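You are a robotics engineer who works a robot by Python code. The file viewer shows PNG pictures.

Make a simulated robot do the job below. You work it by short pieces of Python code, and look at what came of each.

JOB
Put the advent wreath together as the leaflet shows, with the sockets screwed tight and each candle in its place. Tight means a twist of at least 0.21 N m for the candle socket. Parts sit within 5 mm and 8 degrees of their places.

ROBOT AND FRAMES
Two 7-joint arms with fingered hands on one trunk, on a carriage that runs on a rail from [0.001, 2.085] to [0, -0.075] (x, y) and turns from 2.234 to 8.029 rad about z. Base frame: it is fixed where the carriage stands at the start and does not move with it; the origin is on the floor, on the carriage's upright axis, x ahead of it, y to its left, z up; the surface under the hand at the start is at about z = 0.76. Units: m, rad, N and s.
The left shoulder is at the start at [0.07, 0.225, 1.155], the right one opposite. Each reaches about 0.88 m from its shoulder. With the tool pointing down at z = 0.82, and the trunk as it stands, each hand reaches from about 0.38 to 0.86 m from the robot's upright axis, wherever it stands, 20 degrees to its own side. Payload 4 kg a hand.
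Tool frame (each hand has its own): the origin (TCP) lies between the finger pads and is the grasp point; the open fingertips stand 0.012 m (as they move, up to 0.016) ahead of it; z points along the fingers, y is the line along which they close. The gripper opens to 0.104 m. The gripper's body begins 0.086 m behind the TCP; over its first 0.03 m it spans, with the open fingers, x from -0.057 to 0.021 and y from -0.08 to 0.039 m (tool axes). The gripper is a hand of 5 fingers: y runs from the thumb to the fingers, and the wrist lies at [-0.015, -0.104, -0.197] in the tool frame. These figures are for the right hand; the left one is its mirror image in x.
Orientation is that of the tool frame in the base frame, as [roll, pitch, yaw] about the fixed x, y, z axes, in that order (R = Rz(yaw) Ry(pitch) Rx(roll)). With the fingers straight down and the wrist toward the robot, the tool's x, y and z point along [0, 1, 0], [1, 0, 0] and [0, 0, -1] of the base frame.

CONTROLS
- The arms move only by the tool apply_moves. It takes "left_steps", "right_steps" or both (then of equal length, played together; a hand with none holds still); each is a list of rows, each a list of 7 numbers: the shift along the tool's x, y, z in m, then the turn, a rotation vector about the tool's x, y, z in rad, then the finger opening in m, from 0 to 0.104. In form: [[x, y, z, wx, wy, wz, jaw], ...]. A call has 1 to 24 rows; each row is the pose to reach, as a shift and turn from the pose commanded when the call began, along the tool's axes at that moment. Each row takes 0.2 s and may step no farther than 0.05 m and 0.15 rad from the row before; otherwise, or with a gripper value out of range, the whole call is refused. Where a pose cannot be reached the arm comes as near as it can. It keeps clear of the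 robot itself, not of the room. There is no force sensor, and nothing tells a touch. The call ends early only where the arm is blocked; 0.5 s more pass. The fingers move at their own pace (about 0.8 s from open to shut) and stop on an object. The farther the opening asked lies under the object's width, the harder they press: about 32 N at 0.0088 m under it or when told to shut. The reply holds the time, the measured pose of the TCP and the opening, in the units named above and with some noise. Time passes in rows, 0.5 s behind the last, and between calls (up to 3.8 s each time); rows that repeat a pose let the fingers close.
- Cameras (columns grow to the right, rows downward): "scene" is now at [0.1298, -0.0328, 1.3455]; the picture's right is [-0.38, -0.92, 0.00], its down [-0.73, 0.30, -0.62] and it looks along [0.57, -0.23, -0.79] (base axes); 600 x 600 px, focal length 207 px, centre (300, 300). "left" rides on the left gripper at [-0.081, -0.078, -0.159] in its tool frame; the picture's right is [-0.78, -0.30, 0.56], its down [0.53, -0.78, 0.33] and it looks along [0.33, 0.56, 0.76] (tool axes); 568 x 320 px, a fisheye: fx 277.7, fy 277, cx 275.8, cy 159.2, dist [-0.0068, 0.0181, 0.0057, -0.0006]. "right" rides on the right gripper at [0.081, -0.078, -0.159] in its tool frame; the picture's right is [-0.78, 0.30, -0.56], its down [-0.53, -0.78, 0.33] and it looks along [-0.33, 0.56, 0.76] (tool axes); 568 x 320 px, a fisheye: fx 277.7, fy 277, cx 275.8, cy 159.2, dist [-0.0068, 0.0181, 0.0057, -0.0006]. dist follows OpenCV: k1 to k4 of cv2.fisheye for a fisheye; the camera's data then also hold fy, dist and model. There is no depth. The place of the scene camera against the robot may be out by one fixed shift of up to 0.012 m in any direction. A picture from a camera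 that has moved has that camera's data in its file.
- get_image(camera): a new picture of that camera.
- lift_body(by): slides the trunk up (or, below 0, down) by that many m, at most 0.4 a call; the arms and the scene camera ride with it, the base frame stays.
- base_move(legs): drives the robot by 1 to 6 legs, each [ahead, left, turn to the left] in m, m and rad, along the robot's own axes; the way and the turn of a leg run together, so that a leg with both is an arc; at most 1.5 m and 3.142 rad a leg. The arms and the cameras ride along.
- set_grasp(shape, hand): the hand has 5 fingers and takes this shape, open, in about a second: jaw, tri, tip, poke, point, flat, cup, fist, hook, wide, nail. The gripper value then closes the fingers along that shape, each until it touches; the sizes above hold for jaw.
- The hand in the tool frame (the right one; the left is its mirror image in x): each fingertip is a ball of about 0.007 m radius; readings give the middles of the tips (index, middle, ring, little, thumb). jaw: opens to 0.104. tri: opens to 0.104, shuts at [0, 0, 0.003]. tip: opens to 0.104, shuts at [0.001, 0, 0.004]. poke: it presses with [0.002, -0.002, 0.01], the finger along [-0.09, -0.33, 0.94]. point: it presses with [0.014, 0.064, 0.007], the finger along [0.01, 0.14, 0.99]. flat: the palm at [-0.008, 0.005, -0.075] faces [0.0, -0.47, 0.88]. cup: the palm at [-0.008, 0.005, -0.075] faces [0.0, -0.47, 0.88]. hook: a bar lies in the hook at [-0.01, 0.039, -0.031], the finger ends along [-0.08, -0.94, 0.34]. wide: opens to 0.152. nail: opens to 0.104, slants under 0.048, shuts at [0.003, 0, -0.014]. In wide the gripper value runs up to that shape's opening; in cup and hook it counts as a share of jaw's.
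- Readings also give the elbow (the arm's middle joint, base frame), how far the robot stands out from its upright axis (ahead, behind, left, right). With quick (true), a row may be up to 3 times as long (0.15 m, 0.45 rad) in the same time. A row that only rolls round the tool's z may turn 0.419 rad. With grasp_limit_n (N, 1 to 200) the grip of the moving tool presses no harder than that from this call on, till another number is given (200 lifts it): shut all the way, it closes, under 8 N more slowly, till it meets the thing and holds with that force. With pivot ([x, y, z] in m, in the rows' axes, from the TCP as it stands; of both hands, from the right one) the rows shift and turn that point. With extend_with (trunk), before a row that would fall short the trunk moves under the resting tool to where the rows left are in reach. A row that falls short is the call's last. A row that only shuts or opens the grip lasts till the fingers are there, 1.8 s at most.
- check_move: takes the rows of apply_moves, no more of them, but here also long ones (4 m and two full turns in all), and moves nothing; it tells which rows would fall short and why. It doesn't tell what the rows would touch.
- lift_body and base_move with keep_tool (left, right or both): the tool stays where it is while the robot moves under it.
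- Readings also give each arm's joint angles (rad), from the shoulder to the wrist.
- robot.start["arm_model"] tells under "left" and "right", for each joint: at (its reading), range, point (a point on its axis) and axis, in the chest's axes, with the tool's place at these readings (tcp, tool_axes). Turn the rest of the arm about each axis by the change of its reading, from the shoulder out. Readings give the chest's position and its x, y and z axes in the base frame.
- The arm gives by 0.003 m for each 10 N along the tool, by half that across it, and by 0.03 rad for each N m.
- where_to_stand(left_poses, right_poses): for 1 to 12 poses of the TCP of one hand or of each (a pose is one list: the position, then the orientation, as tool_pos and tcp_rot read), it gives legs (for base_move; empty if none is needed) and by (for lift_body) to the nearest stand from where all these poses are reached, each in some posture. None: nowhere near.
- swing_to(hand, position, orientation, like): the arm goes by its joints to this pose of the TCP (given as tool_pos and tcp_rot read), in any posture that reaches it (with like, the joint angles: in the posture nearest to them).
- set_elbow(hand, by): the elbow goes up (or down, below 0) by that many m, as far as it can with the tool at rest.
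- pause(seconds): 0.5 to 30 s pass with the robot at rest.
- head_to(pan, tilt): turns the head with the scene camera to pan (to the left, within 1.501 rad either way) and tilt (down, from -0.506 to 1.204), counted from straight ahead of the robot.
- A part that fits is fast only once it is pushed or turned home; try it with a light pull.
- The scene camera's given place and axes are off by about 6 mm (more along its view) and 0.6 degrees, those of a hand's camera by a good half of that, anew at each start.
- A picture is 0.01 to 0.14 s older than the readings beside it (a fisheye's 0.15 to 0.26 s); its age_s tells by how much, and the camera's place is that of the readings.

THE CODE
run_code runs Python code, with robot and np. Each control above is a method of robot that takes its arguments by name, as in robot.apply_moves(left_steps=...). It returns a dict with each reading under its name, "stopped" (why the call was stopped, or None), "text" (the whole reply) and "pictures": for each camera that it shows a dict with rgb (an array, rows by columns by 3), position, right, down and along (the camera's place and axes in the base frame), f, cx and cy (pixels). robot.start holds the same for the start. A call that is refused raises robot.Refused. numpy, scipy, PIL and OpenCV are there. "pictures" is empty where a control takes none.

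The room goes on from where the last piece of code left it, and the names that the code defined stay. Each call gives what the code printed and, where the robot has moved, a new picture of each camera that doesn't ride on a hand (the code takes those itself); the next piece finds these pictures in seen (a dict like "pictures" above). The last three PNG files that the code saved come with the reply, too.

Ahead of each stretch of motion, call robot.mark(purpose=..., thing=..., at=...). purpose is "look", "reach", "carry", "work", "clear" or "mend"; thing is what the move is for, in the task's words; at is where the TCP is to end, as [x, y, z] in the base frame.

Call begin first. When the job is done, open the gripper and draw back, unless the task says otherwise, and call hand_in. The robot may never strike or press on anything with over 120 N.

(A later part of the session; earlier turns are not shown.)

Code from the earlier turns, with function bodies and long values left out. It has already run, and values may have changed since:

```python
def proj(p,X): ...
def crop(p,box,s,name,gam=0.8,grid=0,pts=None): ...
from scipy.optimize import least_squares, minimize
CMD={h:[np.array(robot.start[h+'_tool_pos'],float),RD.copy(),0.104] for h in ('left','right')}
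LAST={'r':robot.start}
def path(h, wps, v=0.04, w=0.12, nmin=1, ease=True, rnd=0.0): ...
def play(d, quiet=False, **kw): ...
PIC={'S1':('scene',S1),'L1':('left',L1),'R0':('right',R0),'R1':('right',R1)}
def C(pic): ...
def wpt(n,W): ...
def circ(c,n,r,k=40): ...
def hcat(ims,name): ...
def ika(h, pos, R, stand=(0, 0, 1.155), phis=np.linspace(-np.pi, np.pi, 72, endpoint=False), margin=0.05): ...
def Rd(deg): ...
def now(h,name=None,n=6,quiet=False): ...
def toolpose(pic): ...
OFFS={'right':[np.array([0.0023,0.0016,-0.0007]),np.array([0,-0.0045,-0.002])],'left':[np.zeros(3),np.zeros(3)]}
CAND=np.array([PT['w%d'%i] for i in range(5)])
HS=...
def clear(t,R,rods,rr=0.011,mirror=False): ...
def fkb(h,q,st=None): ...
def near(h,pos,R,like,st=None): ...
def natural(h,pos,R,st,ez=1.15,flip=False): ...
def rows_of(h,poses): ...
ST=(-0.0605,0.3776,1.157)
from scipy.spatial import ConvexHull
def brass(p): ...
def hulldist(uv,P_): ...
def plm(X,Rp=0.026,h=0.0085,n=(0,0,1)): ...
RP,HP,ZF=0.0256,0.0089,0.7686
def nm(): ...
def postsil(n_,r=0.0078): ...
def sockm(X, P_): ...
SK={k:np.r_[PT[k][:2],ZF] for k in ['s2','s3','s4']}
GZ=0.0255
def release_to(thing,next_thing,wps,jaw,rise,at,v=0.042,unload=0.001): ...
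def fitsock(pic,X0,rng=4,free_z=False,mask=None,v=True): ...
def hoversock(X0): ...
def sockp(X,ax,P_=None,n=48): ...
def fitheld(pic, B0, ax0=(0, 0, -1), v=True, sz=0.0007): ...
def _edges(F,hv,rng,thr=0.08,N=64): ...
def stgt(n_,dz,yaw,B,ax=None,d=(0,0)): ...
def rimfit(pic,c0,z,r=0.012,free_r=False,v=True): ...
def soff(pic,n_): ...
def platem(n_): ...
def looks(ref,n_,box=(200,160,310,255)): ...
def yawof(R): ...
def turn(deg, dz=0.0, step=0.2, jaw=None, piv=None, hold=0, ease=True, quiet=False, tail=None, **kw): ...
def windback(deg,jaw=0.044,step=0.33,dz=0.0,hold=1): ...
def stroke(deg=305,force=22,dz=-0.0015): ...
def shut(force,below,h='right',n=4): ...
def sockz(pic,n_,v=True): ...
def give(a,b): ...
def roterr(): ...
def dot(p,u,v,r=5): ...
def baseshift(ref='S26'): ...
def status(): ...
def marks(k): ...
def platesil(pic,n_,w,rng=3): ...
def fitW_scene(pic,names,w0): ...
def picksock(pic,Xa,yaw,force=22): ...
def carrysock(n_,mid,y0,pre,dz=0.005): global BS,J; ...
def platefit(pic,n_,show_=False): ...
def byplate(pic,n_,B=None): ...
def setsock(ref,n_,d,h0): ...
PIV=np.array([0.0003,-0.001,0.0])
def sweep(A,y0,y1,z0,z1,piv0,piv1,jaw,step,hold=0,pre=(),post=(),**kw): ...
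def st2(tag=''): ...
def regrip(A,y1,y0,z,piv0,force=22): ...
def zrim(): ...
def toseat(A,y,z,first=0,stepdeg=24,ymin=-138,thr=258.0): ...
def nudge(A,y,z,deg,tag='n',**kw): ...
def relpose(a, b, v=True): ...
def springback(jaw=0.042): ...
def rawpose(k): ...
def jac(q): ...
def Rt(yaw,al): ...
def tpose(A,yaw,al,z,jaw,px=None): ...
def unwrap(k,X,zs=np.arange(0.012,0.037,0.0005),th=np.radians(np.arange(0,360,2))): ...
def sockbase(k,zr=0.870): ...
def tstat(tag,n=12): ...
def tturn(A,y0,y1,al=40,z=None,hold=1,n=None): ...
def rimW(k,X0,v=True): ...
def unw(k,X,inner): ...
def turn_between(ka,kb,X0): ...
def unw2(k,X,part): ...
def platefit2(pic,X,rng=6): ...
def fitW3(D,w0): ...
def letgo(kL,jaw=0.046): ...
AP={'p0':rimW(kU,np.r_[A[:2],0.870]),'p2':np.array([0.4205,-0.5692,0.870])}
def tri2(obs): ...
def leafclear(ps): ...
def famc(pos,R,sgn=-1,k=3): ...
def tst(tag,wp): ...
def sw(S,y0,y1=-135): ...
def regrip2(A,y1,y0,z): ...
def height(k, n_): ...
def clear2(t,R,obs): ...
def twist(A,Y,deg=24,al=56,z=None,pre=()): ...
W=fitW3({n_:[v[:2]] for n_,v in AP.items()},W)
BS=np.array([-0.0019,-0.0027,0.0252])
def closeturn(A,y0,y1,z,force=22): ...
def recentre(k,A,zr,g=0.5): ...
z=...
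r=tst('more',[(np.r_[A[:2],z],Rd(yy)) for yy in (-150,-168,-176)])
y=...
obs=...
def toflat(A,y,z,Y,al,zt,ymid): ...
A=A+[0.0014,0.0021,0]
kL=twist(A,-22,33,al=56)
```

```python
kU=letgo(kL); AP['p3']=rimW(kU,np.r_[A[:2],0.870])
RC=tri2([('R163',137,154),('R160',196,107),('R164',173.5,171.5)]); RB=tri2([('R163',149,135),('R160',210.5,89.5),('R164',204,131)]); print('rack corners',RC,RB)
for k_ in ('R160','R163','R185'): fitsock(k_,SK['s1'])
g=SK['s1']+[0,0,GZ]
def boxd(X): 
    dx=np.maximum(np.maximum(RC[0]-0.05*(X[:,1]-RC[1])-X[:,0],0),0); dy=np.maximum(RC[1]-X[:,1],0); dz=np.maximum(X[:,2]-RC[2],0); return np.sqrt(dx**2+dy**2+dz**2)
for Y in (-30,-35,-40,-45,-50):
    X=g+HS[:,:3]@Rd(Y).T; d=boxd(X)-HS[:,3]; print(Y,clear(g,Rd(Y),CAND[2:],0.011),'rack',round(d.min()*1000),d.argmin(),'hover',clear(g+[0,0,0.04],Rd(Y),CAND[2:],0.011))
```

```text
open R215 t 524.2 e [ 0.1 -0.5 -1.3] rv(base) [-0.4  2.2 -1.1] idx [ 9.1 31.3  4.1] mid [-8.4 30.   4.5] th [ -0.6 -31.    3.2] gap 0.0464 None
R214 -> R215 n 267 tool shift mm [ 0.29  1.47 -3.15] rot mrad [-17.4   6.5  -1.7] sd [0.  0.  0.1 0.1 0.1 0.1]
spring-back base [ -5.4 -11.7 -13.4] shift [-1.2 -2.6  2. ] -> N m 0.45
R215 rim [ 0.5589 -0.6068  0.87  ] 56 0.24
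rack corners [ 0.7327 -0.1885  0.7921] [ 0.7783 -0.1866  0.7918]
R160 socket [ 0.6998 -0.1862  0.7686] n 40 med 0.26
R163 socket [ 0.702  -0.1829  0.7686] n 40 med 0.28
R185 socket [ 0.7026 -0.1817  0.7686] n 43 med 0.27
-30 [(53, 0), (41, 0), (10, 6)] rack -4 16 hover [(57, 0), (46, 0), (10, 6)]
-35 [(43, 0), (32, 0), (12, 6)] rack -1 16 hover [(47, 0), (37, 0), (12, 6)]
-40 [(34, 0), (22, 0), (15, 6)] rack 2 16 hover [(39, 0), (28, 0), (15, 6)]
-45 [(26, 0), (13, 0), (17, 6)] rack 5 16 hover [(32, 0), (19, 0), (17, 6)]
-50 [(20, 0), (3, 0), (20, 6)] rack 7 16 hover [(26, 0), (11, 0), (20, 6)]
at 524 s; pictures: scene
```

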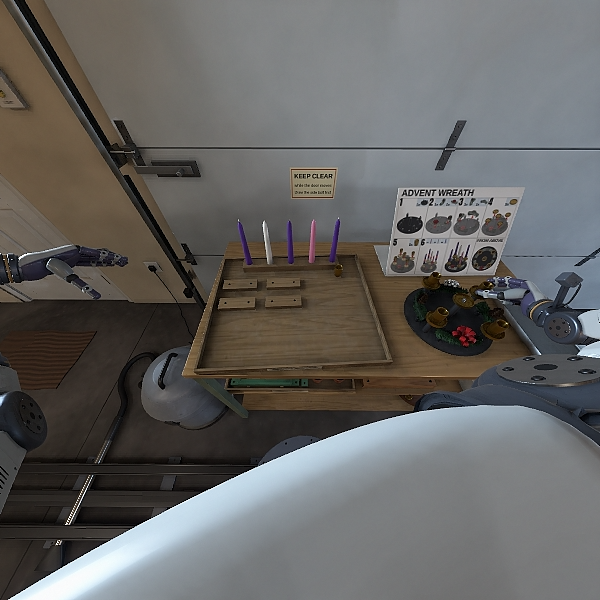

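```python
p,Rc,_=CMD['right']; Y=-43; S=wpt('pc',W); JW=0.041
obs=[(AP[n_],0.0144) for n_ in ('p0','p1','p2','p3')]+[(np.r_[S[:2],0.861],0.0256)]
wp=[(p+[0,0,0.05],Rc,0.046),(np.array([0.625,-0.40,0.925]),Rt(-48,24),JW),(g+[-0.012,-0.015,0.06],Rd(Y),JW),(g+[0,0,0.04],Rd(Y),JW)]
ps=path('right',wp,v=0.04,w=0.145,rnd=0.7); print(len(ps),np.min([[c[0] for c in clear2(t,R,obs)] for t,R,_ in ps],0),np.min([[c[0] for c in clear(t,R,CAND[2:],0.011)] for t,R,_ in ps],0),leafclear(ps))
tail=[(g,Rd(Y)),(g+[0,0,0.06],Rd(Y)),([0.61,-0.29,0.92],Rd(10)),([0.54,-0.43,0.955],Rd(80))]
for y0 in (160,145):
    tst(str(y0),[w[:2] for w in wp]+tail+[(S+[0,0,0.07],Rd(y0-5)),(S+[0,0,0.035],Rd(y0))]+sw(S,y0,-135))
for yy in (160,145,130):
    Q,E=ika('right',S+[0,0,0.016],Rd(yy),ST,margin=0.0); print(yy,np.abs(Q[:,5]).min().round(2),Q[:,3].mean().round(2))
```

```text
16 [ 38 102  43   8  36] [34 22 16] 80
160 right hand would fall short: row 2, 3, 4, 5, 6, 7, 9 (row 2: joint 2, 5 at its end (1 is at the shoulder); short by 0.029 m and 0.07 rad; another posture of the arm reach
145 right hand would fall short: row 2, 3, 4, 5, 6, 7, 14, 15 (row 2: joint 2, 5 at its end (1 is at the shoulder); short by 0.029 m and 0.07 rad; another posture of the arm 
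160 1.4 1.26
145 1.44 1.22
130 1.43 1.21
at 524 s; pictures: scene
```

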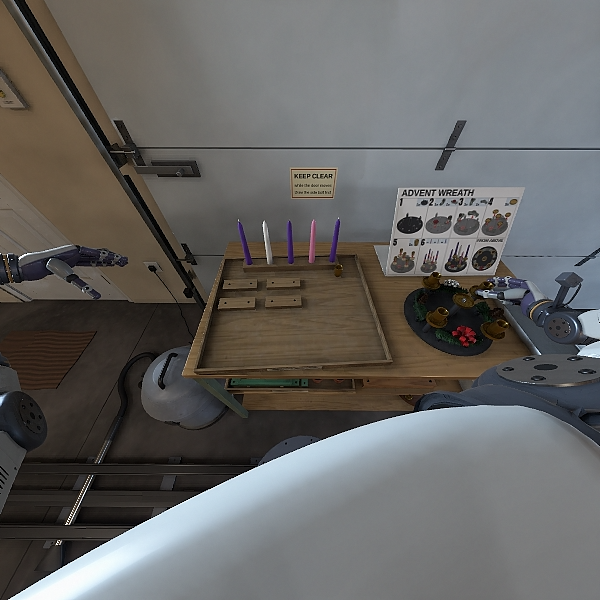

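```python
print(LAST['r']['right_joint angles'])
end=[(g+[-0.012,-0.015,0.06],Rd(Y)),(g,Rd(Y)),(g+[0,0,0.06],Rd(Y))]
V={'a':[(p+[0,0,0.05],Rc),(p+[0,0.03,0.075],Rt(-50,0))],
   'b':[(p+[0,0,0.05],Rc),([0.55,-0.50,0.94],Rt(-45,10)),([0.60,-0.34,0.92],Rd(-43))],
   'c':[(p+[0,0,0.05],Rc),([0.54,-0.45,0.93],Rt(-30,30)),([0.59,-0.29,0.905],Rt(-20,5))],
   'd':[(p+[0,0,0.05],Rc),([0.50,-0.45,0.93],Rt(-35,45)),([0.54,-0.29,0.905],Rt(-25,20))],
   'e':[(p+[0,0,0.05],Rc),([0.56,-0.48,0.93],Rt(-20,20)),([0.62,-0.32,0.905],Rt(-15,0))],
   'f':[(p+[0,0,0.05],Rc),([0.56,-0.50,0.93],Rt(-65,15)),([0.62,-0.32,0.905],Rt(-60,0))]}
for n_,v in V.items():
    r=tst(n_,v+end)
    if 'every row' in r['text']: tst('   +pc',v+end+tail[2:]+[(S+[0,0,0.07],Rd(155)),(S+[0,0,0.035],Rd(160))]+sw(S,160,-135)[1:])
print('s1'); famc(g+[0,0,0.04],Rd(Y),-1,4)
```

```text
[0.524, 1.93, -1.723, 1.658, 1.904, 0.663, 1.29]
a right hand would fall short: row 2, 3, 4, 5 (row 2: joint 2, 5 at its end (1 is at the shoulder); short by 0.003 m and 0.052 rad; another posture of the arm reaches the l
b right hand would fall short: row 2, 3, 4, 5, 6 (row 2: joint 2, 5 at its end (1 is at the shoulder); short by 0.008 m and 0.052 rad; another posture of the arm reaches th
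c right hand would fall short: row 3, 4, 5, 6 (row 3: joint 2, 5 at its end (1 is at the shoulder); short by 0.072 m and 0.209 rad; another posture of the arm reaches the l
d right hand would fall short: row 3, 4, 5, 6 (row 3: joint 2, 5 at its end (1 is at the shoulder); short by 0.018 m and 0.052 rad; another posture of the arm reaches the l
e every row is in reach
   +pc right hand would fall short: row 9 (row 9: joint 6 at its end (1 is at the shoulder); short by 0.014 m and 0.209 rad; another posture of the arm reaches the last pose; wi
f right hand would fall short: row 2, 3, 4, 5, 6 (row 2: joint 2, 5 at its end (1 is at the shoulder); short by 0.025 m and 0.157 rad; another posture of the arm reaches th
s1
   [1.91, 0.63, -2.54, 1.55, 1.24, -1.12, 2.18] el [0.47, -0.32, 1.24]
   [1.69, 0.8, -2.13, 1.55, 1.03, -1.35, 2.07] el [0.47, -0.37, 1.18]
   [1.35, 0.87, -1.62, 1.55, 0.81, -1.55, 1.91] el [0.45, -0.39, 1.1]
   [1.0, 0.82, -1.1, 1.55, 0.56, -1.71, 1.72] el [0.43, -0.39, 1.03]
   [0.75, 0.67, -0.68, 1.55, 0.27, -1.81, 1.48] el [0.41, -0.36, 0.97]
   [0.61, 0.46, -0.35, 1.55, -0.04, -1.84, 1.23] el [0.38, -0.31, 0.92]
   [0.56, 0.23, -0.07, 1.55, -0.34, -1.79, 0.97] el [0.36, -0.24, 0.89]
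   [0.57, -0.01, 0.18, 1.55, -0.62, -1.67, 0.75] el [0.34, -0.17, 0.88]
   [0.65, -0.23, 0.45, 1.55, -0.87, -1.5, 0.56] el [0.32, -0.1, 0.9]
   [1.89, -0.37, 2.49, 1.55, -2.67, -0.25, 0.86] el [0.39, -0.02, 1.24]
at 524 s; pictures: scene
```

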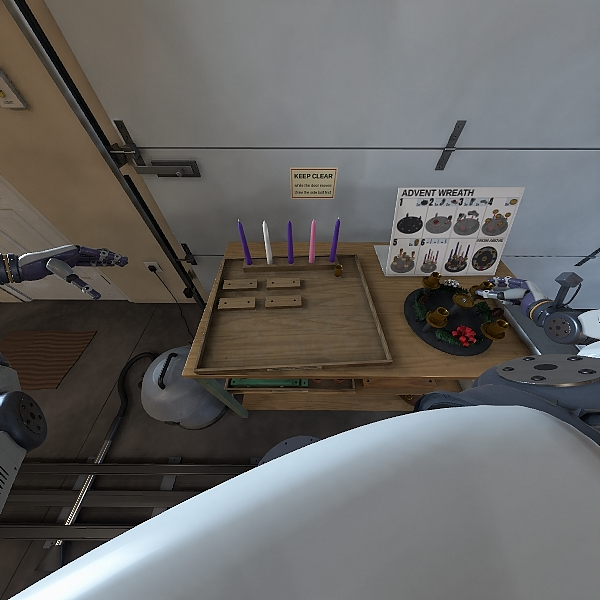

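```python
V={'e':[(p+[0,0,0.05],Rc),([0.56,-0.48,0.93],Rt(-20,20)),([0.62,-0.32,0.905],Rt(-15,0))],
   'g':[(p+[0,0,0.05],Rc),([0.56,-0.50,0.93],Rt(-15,15)),([0.62,-0.34,0.905],Rt(-20,0))],
   'h':[(p+[0,0,0.05],Rc),([0.56,-0.52,0.93],Rt(-25,12)),([0.62,-0.34,0.905],Rt(-30,0))]}
for n_,v in V.items():
    r=tst(n_,v+end)
    if 'every row' in r['text']:
        for y0 in (140,120): tst('   +pc %d'%y0,v+end+tail[2:]+[(S+[0,0,0.07],Rd(y0-5)),(S+[0,0,0.035],Rd(y0))]+sw(S,y0,-150)[1:])
q0=near('right',p+[0,0,0.07],Rc,np.array(LAST['r']['right_joint angles'])); T1=np.array([0.645,-0.25,0.92]); q1=natural('right',T1,Rd(-43),ST,1.12); print(q0.round(2),q1.round(2))
for f in np.linspace(0,1,9):
    o=fkb('right',q0+(q1-q0)*f); print(np.round(o[0],3),np.round(o[1][:,2],2))
```

```text
e every row is in reach
   +pc 140 right hand would fall short: row 13, 14 (row 13: joint 2, 5 at its end (1 is at the shoulder); short by 0.002 m and 0.646 rad; another posture of the arm reaches the last
   +pc 120 right hand would fall short: row 13, 14 (row 13: joint 2, 5 at its end (1 is at the shoulder); short by 0.001 m and 0.733 rad; another posture of the arm reaches the last
g every row is in reach
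   +pc 140 right hand would fall short: row 13, 14 (row 13: joint 2, 5 at its end (1 is at the shoulder); short by 0.001 m and 0.646 rad; another posture of the arm reaches the last
   +pc 120 right hand would fall short: row 13, 14 (row 13: joint 2, 5 at its end (1 is at the shoulder); short by 0.001 m and 0.733 rad; another posture of the arm reaches the last
h right hand would fall short: row 3, 4, 5, 6 (row 3: joint 2, 5 at its end (1 is at the shoulder); short by 0.109 m and 0.14 rad; another posture of the arm reaches the la
[ 0.52  2.1  -1.62  1.76  1.85  0.55  1.35] [ 1.3   1.15 -1.36  1.9   0.83 -1.75  1.81]
[ 0.557 -0.61   0.929] [ 0.68  0.48 -0.56]
[ 0.567 -0.53   0.862] [ 0.48  0.62 -0.62]
[ 0.569 -0.455  0.818] [ 0.27  0.69 -0.67]
[ 0.568 -0.391  0.792] [ 0.07  0.69 -0.72]
[ 0.571 -0.342  0.784] [-0.09  0.62 -0.78]
[ 0.582 -0.308  0.791] [-0.18  0.49 -0.85]
[ 0.602 -0.284  0.816] [-0.19  0.33 -0.93]
[ 0.625 -0.265  0.859] [-0.12  0.16 -0.98]
[ 0.645 -0.25   0.92 ] [-0.  0. -1.]
at 524 s; pictures: scene
```

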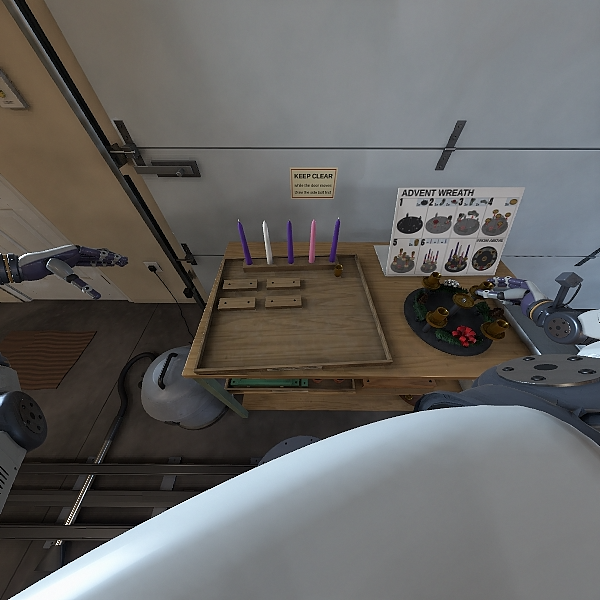

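```python
def full(v,y0=160,y1=-135): return v+end+tail[2:]+[(S+[0,0,0.07],Rd(y0-5)),(S+[0,0,0.035],Rd(y0))]+sw(S,y0,y1)[1:]
for x_,y_,Yw,al in [(0.56,-0.30,-30,50),(0.56,-0.30,-45,50),(0.58,-0.30,-20,45),(0.60,-0.28,-40,50),(0.55,-0.33,-15,45),(0.60,-0.32,-15,40),(0.53,-0.28,-35,56)]:
    v=[(p+[0,0,0.05],Rc),([x_,y_,0.91],Rt(Yw,al))]
    r=tst(str((x_,y_,Yw,al)),full(v))
```

```text
(0.56, -0.3, -30, 50) right hand would fall short: row 3, 4, 5, 6, 8 (row 3: joint 2, 5 at its end (1 is at the shoulder); short by 0.125 m and 0.646 rad; another posture of the arm reaches th
(0.56, -0.3, -45, 50) right hand would fall short: row 3, 4, 5, 6, 8 (row 3: joint 2, 5 at its end (1 is at the shoulder); short by 0.159 m and 0.803 rad; another posture of the arm reaches th
(0.58, -0.3, -20, 45) right hand would fall short: row 3, 4, 5, 6, 8 (row 3: joint 2, 5 at its end (1 is at the shoulder); short by 0.107 m and 0.611 rad; another posture of the arm reaches th
(0.6, -0.28, -40, 50) right hand would fall short: row 3, 4, 5, 6, 8 (row 3: joint 2, 5 at its end (1 is at the shoulder); short by 0.12 m and 0.785 rad; another posture of the arm reaches the
(0.55, -0.33, -15, 45) right hand would fall short: row 3, 4, 5, 6, 8 (row 3: joint 2, 5 at its end (1 is at the shoulder); short by 0.12 m and 0.559 rad; another posture of the arm reaches the
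(0.6, -0.32, -15, 40) right hand would fall short: row 3, 4, 5, 6 (row 3: joint 2, 5 at its end (1 is at the shoulder); short by 0.104 m and 0.559 rad; another posture of the arm reaches the l
(0.53, -0.28, -35, 56) right hand would fall short: row 3, 4, 5, 6, 8 (row 3: joint 2, 5 at its end (1 is at the shoulder); short by 0.138 m and 0.733 rad; another posture of the arm reaches th
at 524 s; pictures: scene
```

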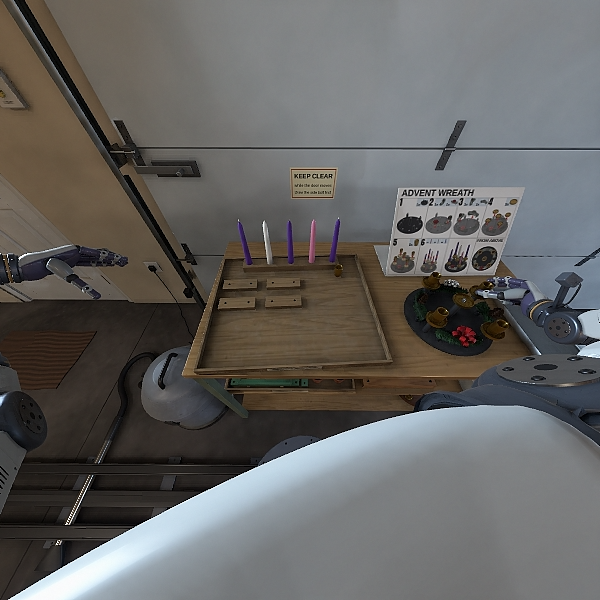

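```python
import time,re
def okrows(wp):
    ps=[(np.array(w[0],float),w[1],0.046) for w in wp]; r=robot.check_move(right_steps=rows_of('right',ps)); t=r['text'].split('\n')[0]
    return [] if 'every row' in t else [int(x) for x in re.search(r'row ([\d, ]+)',t).group(1).replace(' ','').strip(',').split(',')]
t0=time.time(); out=[]
for (x1,y1_,Y1_,a1),(x2,y2_,Y2_) in [(a,b) for a in [(0.56,-0.48,-20,20),(0.52,-0.48,-15,30),(0.50,-0.46,-25,30),(0.54,-0.50,-5,25),(0.48,-0.42,-20,35),(0.56,-0.46,0,30)] for b in [(0.62,-0.32,-15),(0.56,-0.28,-15),(0.54,-0.22,-20)]]:
    v=[(p+[0,0,0.05],Rc),([x1,y1_,0.93],Rt(Y1_,a1)),([x2,y2_,0.90],Rd(Y2_))]
    o=okrows(full(v,150)); print((x1,y1_,Y1_,a1),(x2,y2_,Y2_),o)
    if time.time()-t0>100: break
print(time.time()-t0,LAST['r']['right_elbow'])
```

```text
(0.56, -0.48, -20, 20) (0.62, -0.32, -15) [13, 14]
(0.56, -0.48, -20, 20) (0.56, -0.28, -15) [13, 14]
(0.56, -0.48, -20, 20) (0.54, -0.22, -20) [13, 14]
(0.52, -0.48, -15, 30) (0.62, -0.32, -15) [13, 14]
(0.52, -0.48, -15, 30) (0.56, -0.28, -15) [13, 14]
(0.52, -0.48, -15, 30) (0.54, -0.22, -20) [13, 14]
(0.5, -0.46, -25, 30) (0.62, -0.32, -15) [3, 4, 5, 6, 7, 13, 14]
(0.5, -0.46, -25, 30) (0.56, -0.28, -15) [3, 4, 5, 6, 7, 13, 14]
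(0.5, -0.46, -25, 30) (0.54, -0.22, -20) [3, 4, 5, 6, 7, 13, 14]
(0.54, -0.5, -5, 25) (0.62, -0.32, -15) []
(0.54, -0.5, -5, 25) (0.56, -0.28, -15) []
(0.54, -0.5, -5, 25) (0.54, -0.22, -20) []
(0.48, -0.42, -20, 35) (0.62, -0.32, -15) [13, 14]
(0.48, -0.42, -20, 35) (0.56, -0.28, -15) []
(0.48, -0.42, -20, 35) (0.54, -0.22, -20) []
(0.56, -0.46, 0, 30) (0.62, -0.32, -15) [13, 14]
(0.56, -0.46, 0, 30) (0.56, -0.28, -15) []
(0.56, -0.46, 0, 30) (0.54, -0.22, -20) []
27.557032823562622 [0.2166, -0.5661, 1.2407]
at 524 s; pictures: scene
```

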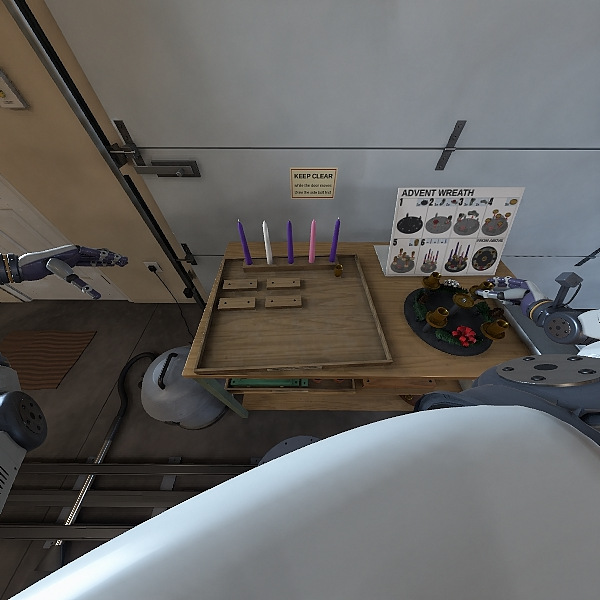

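```python
wp=[(p+[0,0,0.05],Rc,0.046),(np.array([0.535,-0.49,0.935]),Rt(-3,27),JW),(np.array([0.585,-0.285,0.90]),Rd(-15),JW)]
ps=path('right',wp,v=0.04,w=0.145,rnd=0.6); cl=np.min([[c[0] for c in clear2(t,R,obs)] for t,R,_ in ps],0); print(len(ps),cl)
o=okrows(full([x[:2] for x in ps[1::2]]+[ps[-1][:2]],150)); print(o)
if cl.min()>4 and not [i for i in o if i<len(ps)//2+6]:
    OFFS['right'][0]=np.zeros(3); OFFS['right'][1]=np.zeros(3)
    robot.mark(purpose='reach',thing='candle socket',at=list(map(float,g)))
    r=play({'right':ps}); print(r['right_elbow'])
    if not r['stopped']:
        wp=[(g+[-0.02,-0.015,0.056],Rd(Y),JW),(g+[0,0,0.04],Rd(Y),JW)]; ps=path('right',wp,v=0.035,w=0.14,rnd=0.6)
        o=okrows([x[:2] for x in ps]+[(g,Rd(Y)),(g+[0,0,0.06],Rd(Y))]); cl=np.min([[c[0] for c in clear(t,R,CAND[2:],0.011)] for t,R,_ in ps],0); print(o,cl)
        if not o and cl.min()>12:
            play({'right':ps+[ps[-1]]}); k,Xa=hoversock(SK['s1']); print(Xa-SK['s1'],LAST['r']['right_elbow'])
```

```text
16 [43 59 44  8 36]
[]
right t 528.1 pos [ 0.5846 -0.2866  0.9014] err mm [-0.4 -1.6  1.4] rot err [ 0.    -0.004  0.   ] gap 0.0408 q [0.155, 1.342, -0.225, 2.194, 0.728, -1.468, 1.304] stopped None
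[0.3008, -0.5402, 1.0771]
[] [34 22 16]
right t 529.9 pos [ 0.7027 -0.1822  0.8338] err mm [ 1.   0.9 -0.3] rot err [ 0.007  0.003 -0.   ] gap 0.0408 q [0.726, 0.641, -0.618, 1.553, 0.227, -1.819, 1.442] stopped None
right R216 tool [ 0.7029 -0.1828  0.8342] err mm [1.2 0.3 0.1] rot [ 0.0046  0.0033 -0.0006]
R216 socket [ 0.704  -0.1805  0.7686] n 42 med 0.32
[0.0023 0.0026 0.    ] [0.4044, -0.3495, 0.956]
at 530 s; pictures: scene, a.png
```

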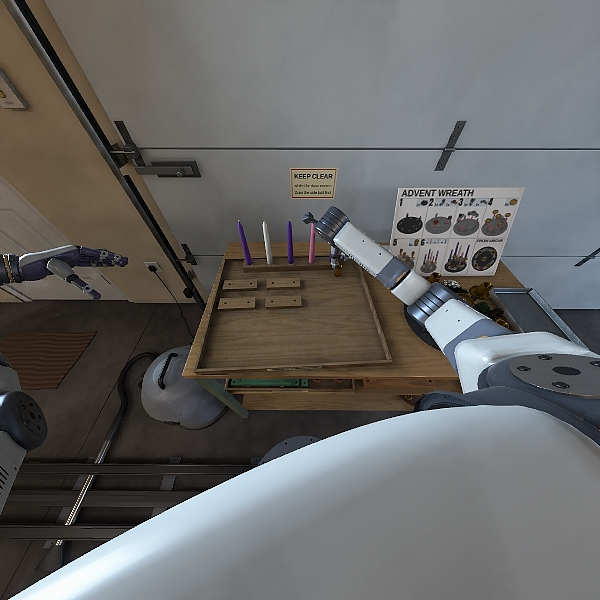

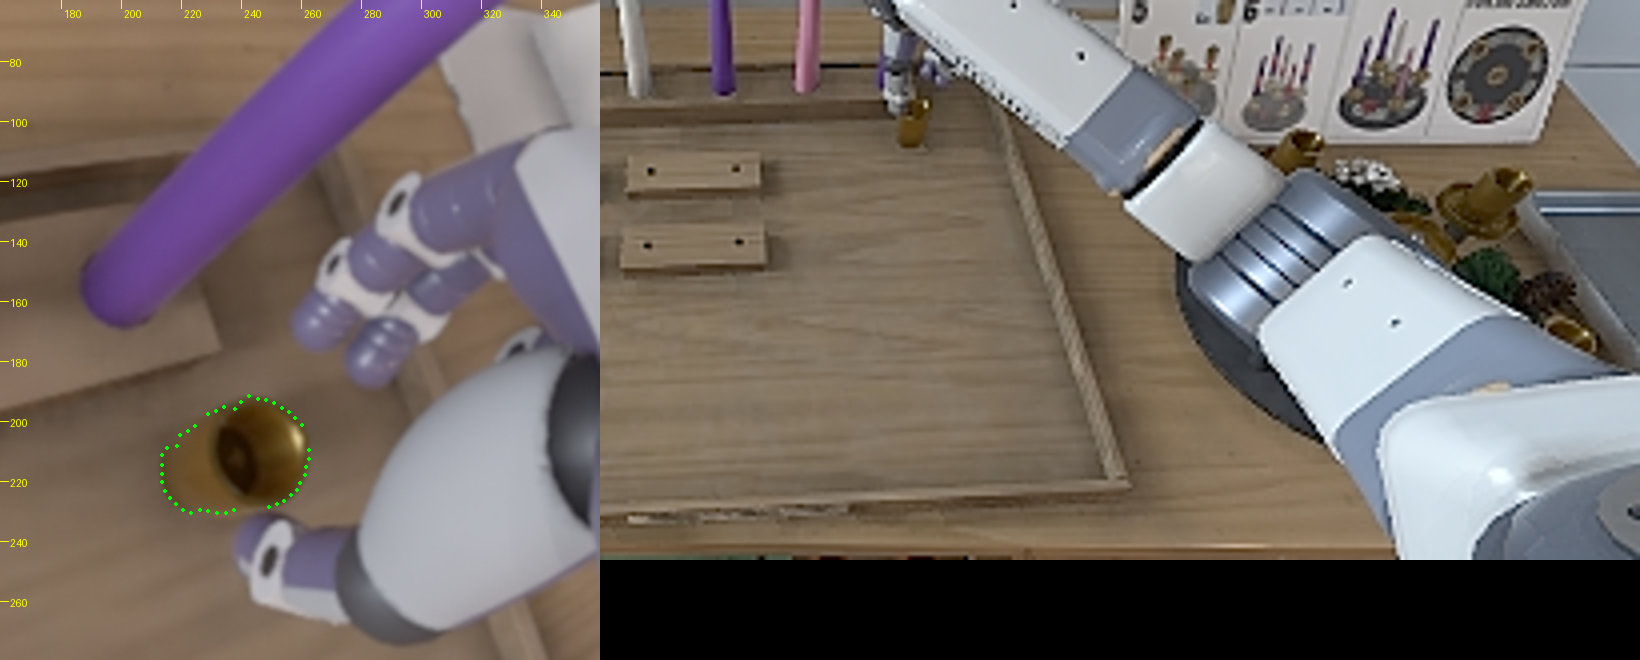

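```python
Xa=np.array([0.7031,-0.1818,ZF]); res=picksock(k,Xa,Y)
if res:
    kk=nm(); now('right',kk,n=6); hcat([crop(PIC[x][1],(190,110,320,270),5,None,gam=0.6,grid=10) for x in (res[0],kk)],'a.png'); print(LAST['r']['right_elbow'])
    p,Rc,_=CMD['right']; mid=[(np.array([0.655,-0.225,0.885]),-35),(np.array([0.585,-0.33,0.935]),25)]
    ps=path('right',[(p+[0,0,0.06],Rc,0)]+[(x,Rd(y),0) for x,y in mid],v=0.036,w=0.145,rnd=0.7); print(np.min([[c[0] for c in clear(t,R,CAND[2:],0.011)] for t,R,_ in ps],0))
    for y0 in (160,150): print(y0,okrows([(p+[0,0,0.06],Rc)]+[(x,Rd(y)) for x,y in mid]+[(S+[0,0,0.07],Rd(y0-5)),(S+[0,0,0.035],Rd(y0))]+sw(S,y0,-140)[1:]+sw(S,-140,y0)[1:]))
```

```text
offs [1.2 0.3 0.1] [ 0.0046  0.0033 -0.0006]
right t 531.3 pos [ 0.7027 -0.1829  0.7933] err mm [ 0.6 -0.2 -0.4] rot err [0.001 0.002 0.   ] gap 0.0408 q [0.681, 0.632, -0.654, 1.503, 0.204, -1.733, 1.487] stopped None
right R217 tool [ 0.7021 -0.1838  0.7929] err mm [ 0.1 -1.1 -0.7] rot [ 0.0011  0.0023 -0.0003]
R217 socket [ 0.701  -0.182   0.7686] n 39 med 0.24
in tool [ 0.0006 -0.0022  0.0243]
R217 rim [ 0.89 -2.45] r 12.0 n 33 med 0.25
right t 533.2 pos [ 0.7028 -0.1828  0.7933] err mm [ 0.7 -0.1 -0.4] rot err [0.001 0.001 0.   ] gap 0.0196 q [0.681, 0.632, -0.654, 1.503, 0.204, -1.733, 1.487] stopped None
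[[0.0094, 0.0147, 0.0037], [-0.008, 0.0184, 0.0034]] [-0.0002, -0.0197, 0.0036]
right R218 tool [ 0.7022 -0.1838  0.7929] err mm [ 0.2 -1.1 -0.7] rot [ 0.0017  0.0018 -0.0002]
[0.3964, -0.3512, 0.9476]
[28 17 16]
160 [8, 9, 10, 11]
150 []
at 533 s; pictures: scene, a.png
```

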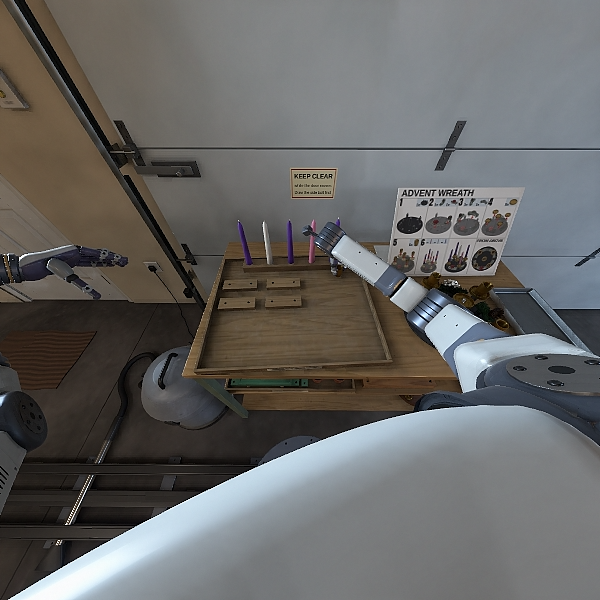

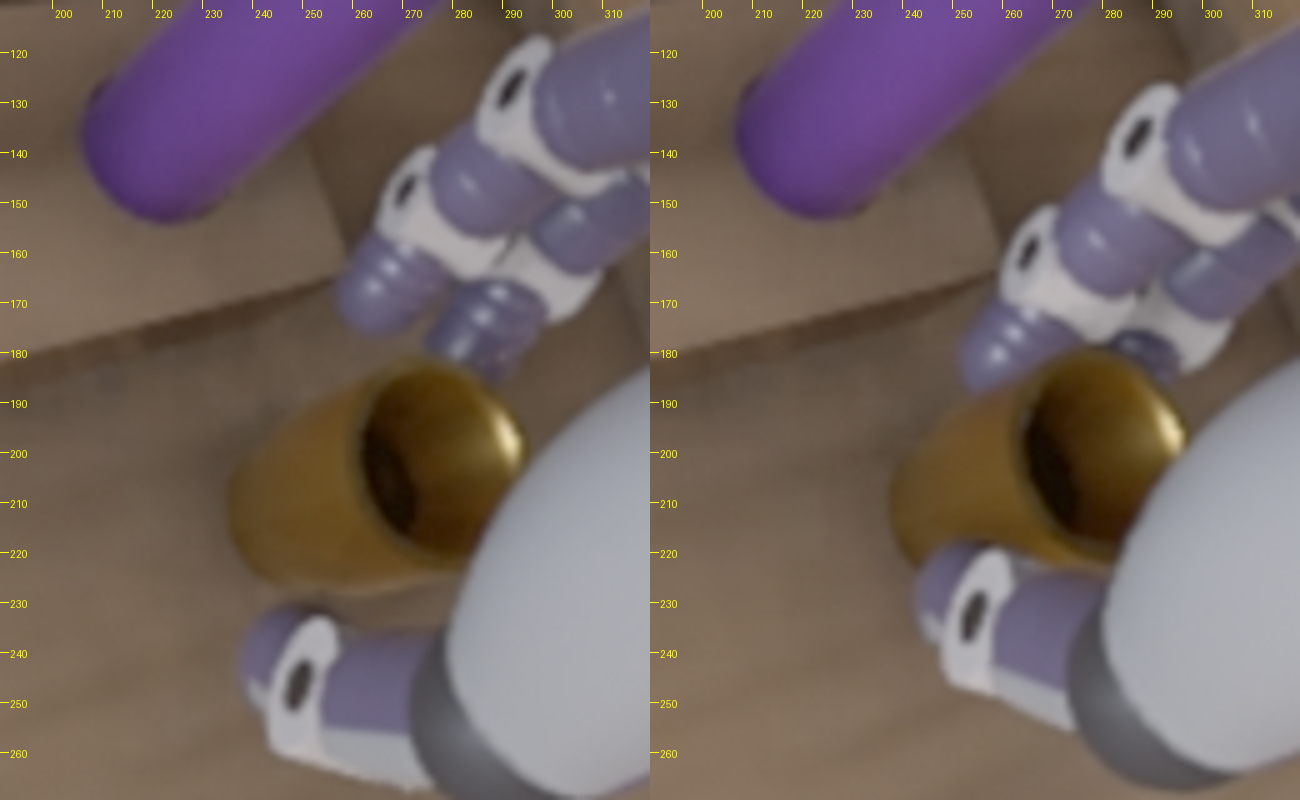

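```python
W=fitW3({n_:[v[:2]] for n_,v in AP.items()},W); S=wpt('pc',W)
for y0 in (145,135): print(y0,okrows([(p+[0,0,0.06],Rc)]+[(x,Rd(y)) for x,y in mid]+[(S+[0,0,0.07],Rd(y0-5)),(S+[0,0,0.035],Rd(y0))]+sw(S,y0,-160)[1:]))
k=carrysock('pc',mid,142,res); d,e=byplate(k,'pc'); soff(k,'pc'); print(LAST['r']['right_elbow'])
for y1 in (-150,-165): print(y1,okrows(sw(S,142,y1)+sw(S,y1,142)[1:]))
```

```text
W [ 0.5094 -0.5186  2.8693] res [-0.5 -0.1  0.3  0.7 -0.1 -0.2  0.4 -0.4]
145 [9]
135 [9]
R219 held bottom [-1.3 -0.5 24.3] tilt deg [1.5 0. ] n 22 med 0.21
R219 rim [-0.82 -0.18] r 12.0 n 25 med 0.22
by rim [-1.1  0.1]
BS [-0.0012 -0.0002  0.0243]
right t 540.3 pos [ 0.5076 -0.5193  0.8901] err mm [-0.8  0.1  0.1] rot err [ 0.003 -0.003 -0.003] gap 0.0192 q [0.738, 1.597, -0.984, 1.229, 2.075, -1.855, -2.459] stopped None
right R220 tool [ 0.5075 -0.5194  0.8904] err mm [-0.9 -0.   0.5] rot [ 0.0029 -0.0026 -0.0021]
R220
R220 socket - plate centre (mm) [-0.3 -0.4  5.5] n 45 med 0.51 plate - model [-0.6  0.4]
R220 socket bottom - stud top (mm) [-0.9  0.   5.5]
[0.2861, -0.5542, 1.1538]
-150 []
-165 [5, 6]
at 540 s; pictures: scene, b.png, a.png
```

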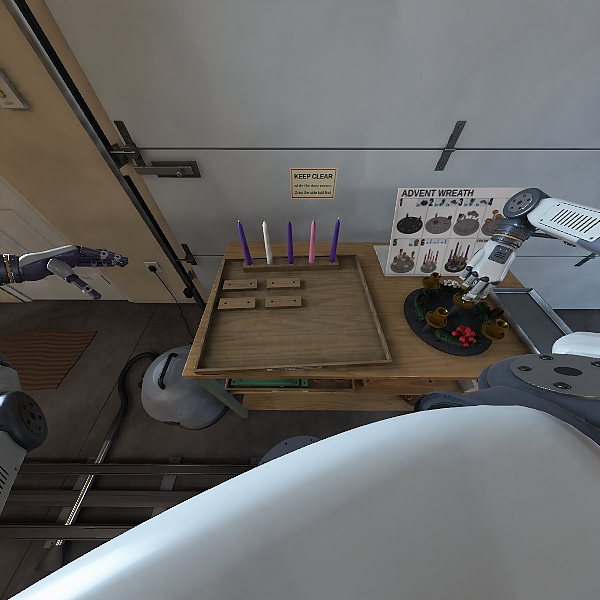

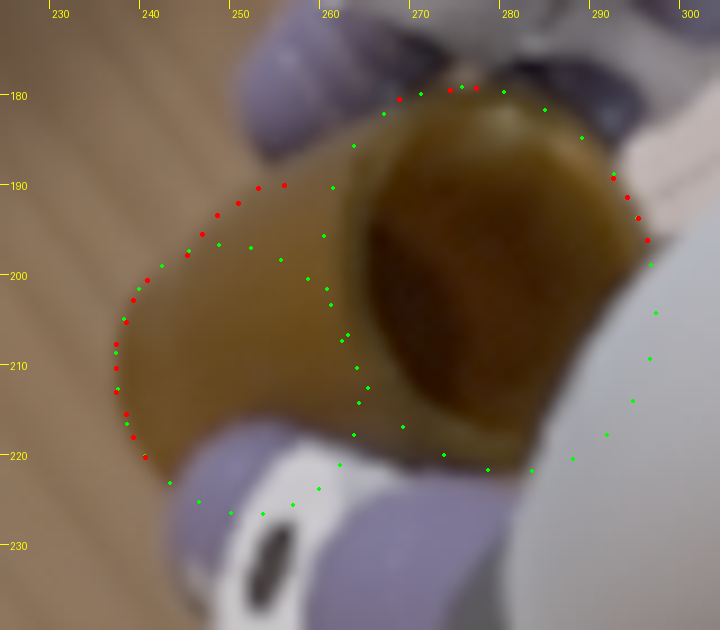

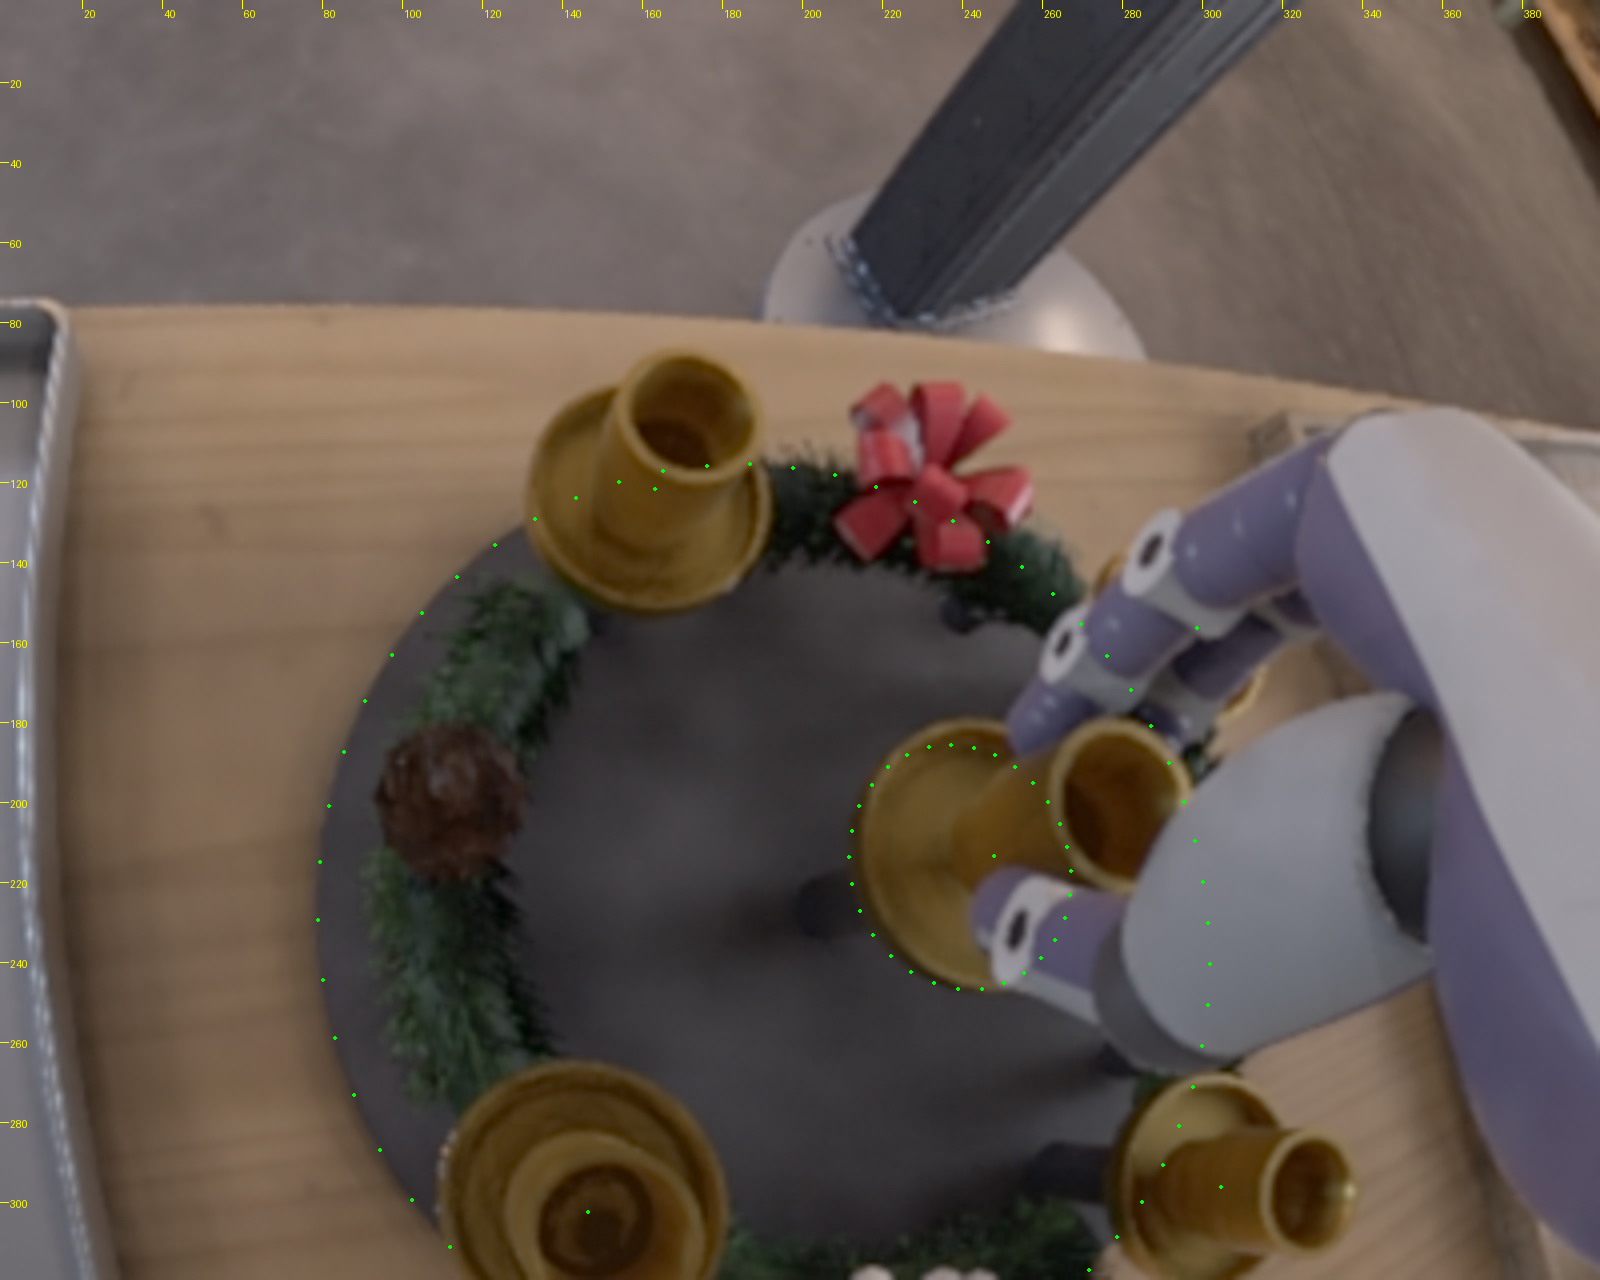

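```python
q=C(k); F=brass(q); t,R=toolpose(k); print(np.round(platem('pc')[60:62],4),W[7:],HP)
X=wpt('pc',W)-[0,0,0.0122]
for i in range(4):
    uv=proj(q,plm(X,0.0262,HP)); e=_edges(F,uv[ConvexHull(uv).vertices],7 if i==0 else 3,thr=0.1,N=90); e=e[(e[:,0]<250)&~((e[:,0]>240)&(e[:,1]>215)&(e[:,1]<245))]
    s=least_squares(lambda x:hulldist(proj(q,plm(np.r_[x,X[2]],0.0262,HP)),e),X[:2],x_scale=0.001,loss='soft_l1',f_scale=0.5); X[:2]=s.x
print((X-wpt('pc',W))*1000,len(e),np.median(np.abs(s.fun)),((t+R@BS-X)*1000).round(1))
uv=proj(q,plm(X,0.0262,HP)); hcat([crop(PIC[k][1],(200,165,300,260),8,None,gam=0.6,grid=10,pts=e),crop(PIC[k][1],(200,165,300,260),8,None,gam=0.6,grid=10,pts=uv[ConvexHull(uv).vertices])],'a.png')
for n_ in ('p2','p3','p0'): print(n_,((rimW(k,AP[n_],False)-AP[n_])*1000).round(1))
```

```text
[[ 0.4874 -0.5054  0.8485]
 [ 0.4862 -0.5078  0.8485]] [0.8397 0.8607] 0.0089
[ -1.0056   0.4031 -12.2   ] 44 0.49373479071888937 [ 0.1 -0.4 17.7]
p2 [-0.5  0.7  0. ]
p3 [-0.4 -0.4  0. ]
p0 [-0.5 -0.   0. ]
at 540 s; pictures: a.png
```

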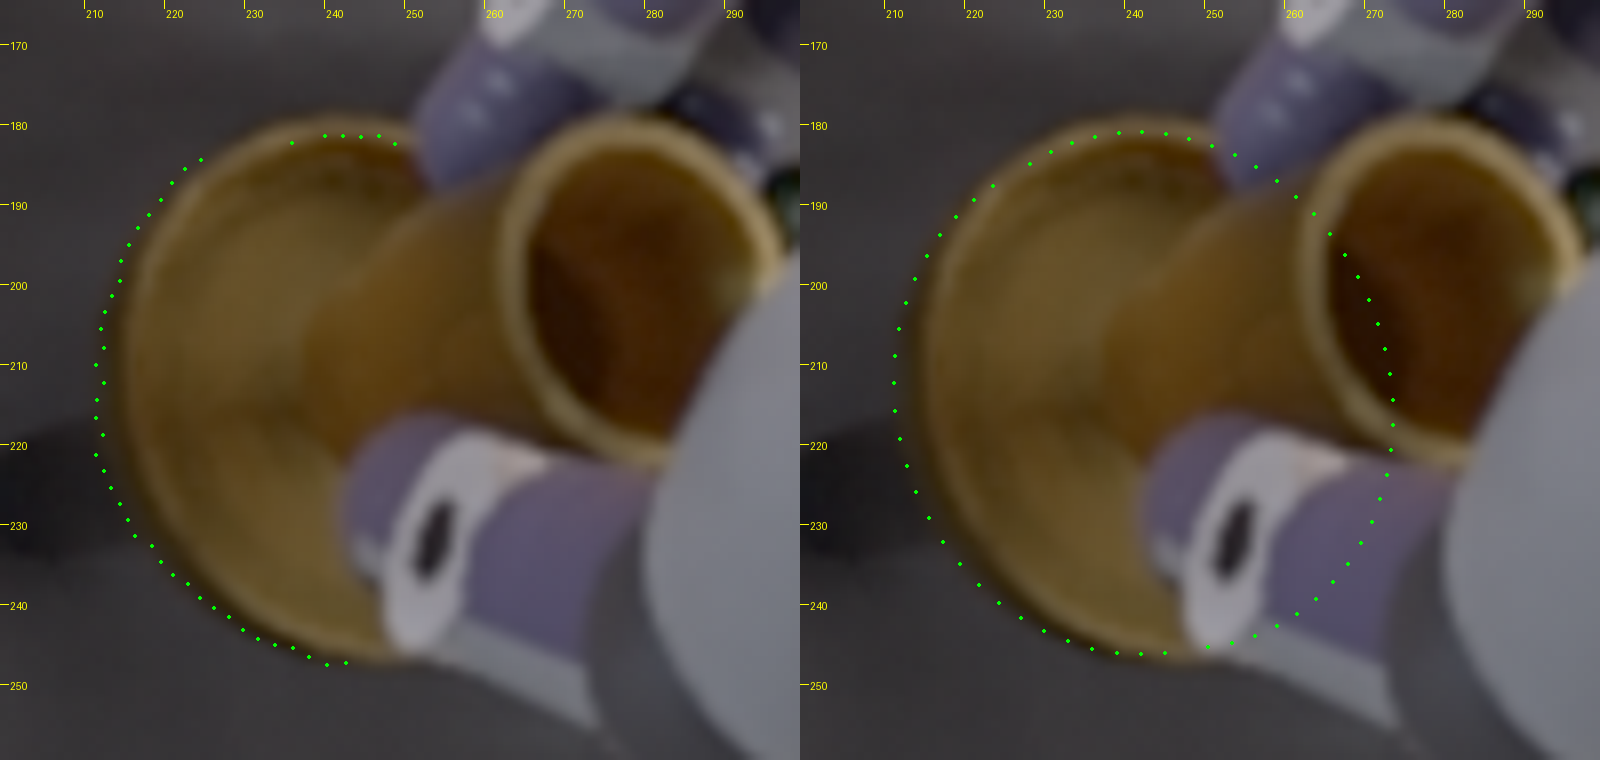

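```python
k2=setsock(k,'pc',(0.0,0.4),5.2)
```

```text
right t 541.2 pos [ 0.5079 -0.5212  0.8817] err mm [-0.5 -2.2  0.5] rot err [ 0.002 -0.002 -0.005] gap 0.0182 q [0.728, 1.588, -0.993, 1.222, 2.075, -1.84, -2.468] stopped None
lag 0.4
R221 rim [-2.89 -0.33] r 12.0 n 34 med 0.18
right t 541.7 pos [ 0.5087 -0.5209  0.8806] err mm [ 0.3 -1.9  3.6] rot err [ 0.005 -0.002 -0.004] gap 0.0182 q [0.726, 1.585, -0.993, 1.216, 2.073, -1.838, -2.471] stopped None
right R222 tool [ 0.5077 -0.521   0.881 ] err mm [-0.8 -2.   4. ] rot [ 0.0025 -0.0019 -0.0043]
lag 3.5
R222 rim [-1.5  -0.25] r 12.0 n 35 med 0.26
R222 socket - plate centre (mm) [-0.2 -0.9 -4. ] n 39 med 0.52 plate - model [-0.5 -0.7]
at 542 s; pictures: scene, a.png
```

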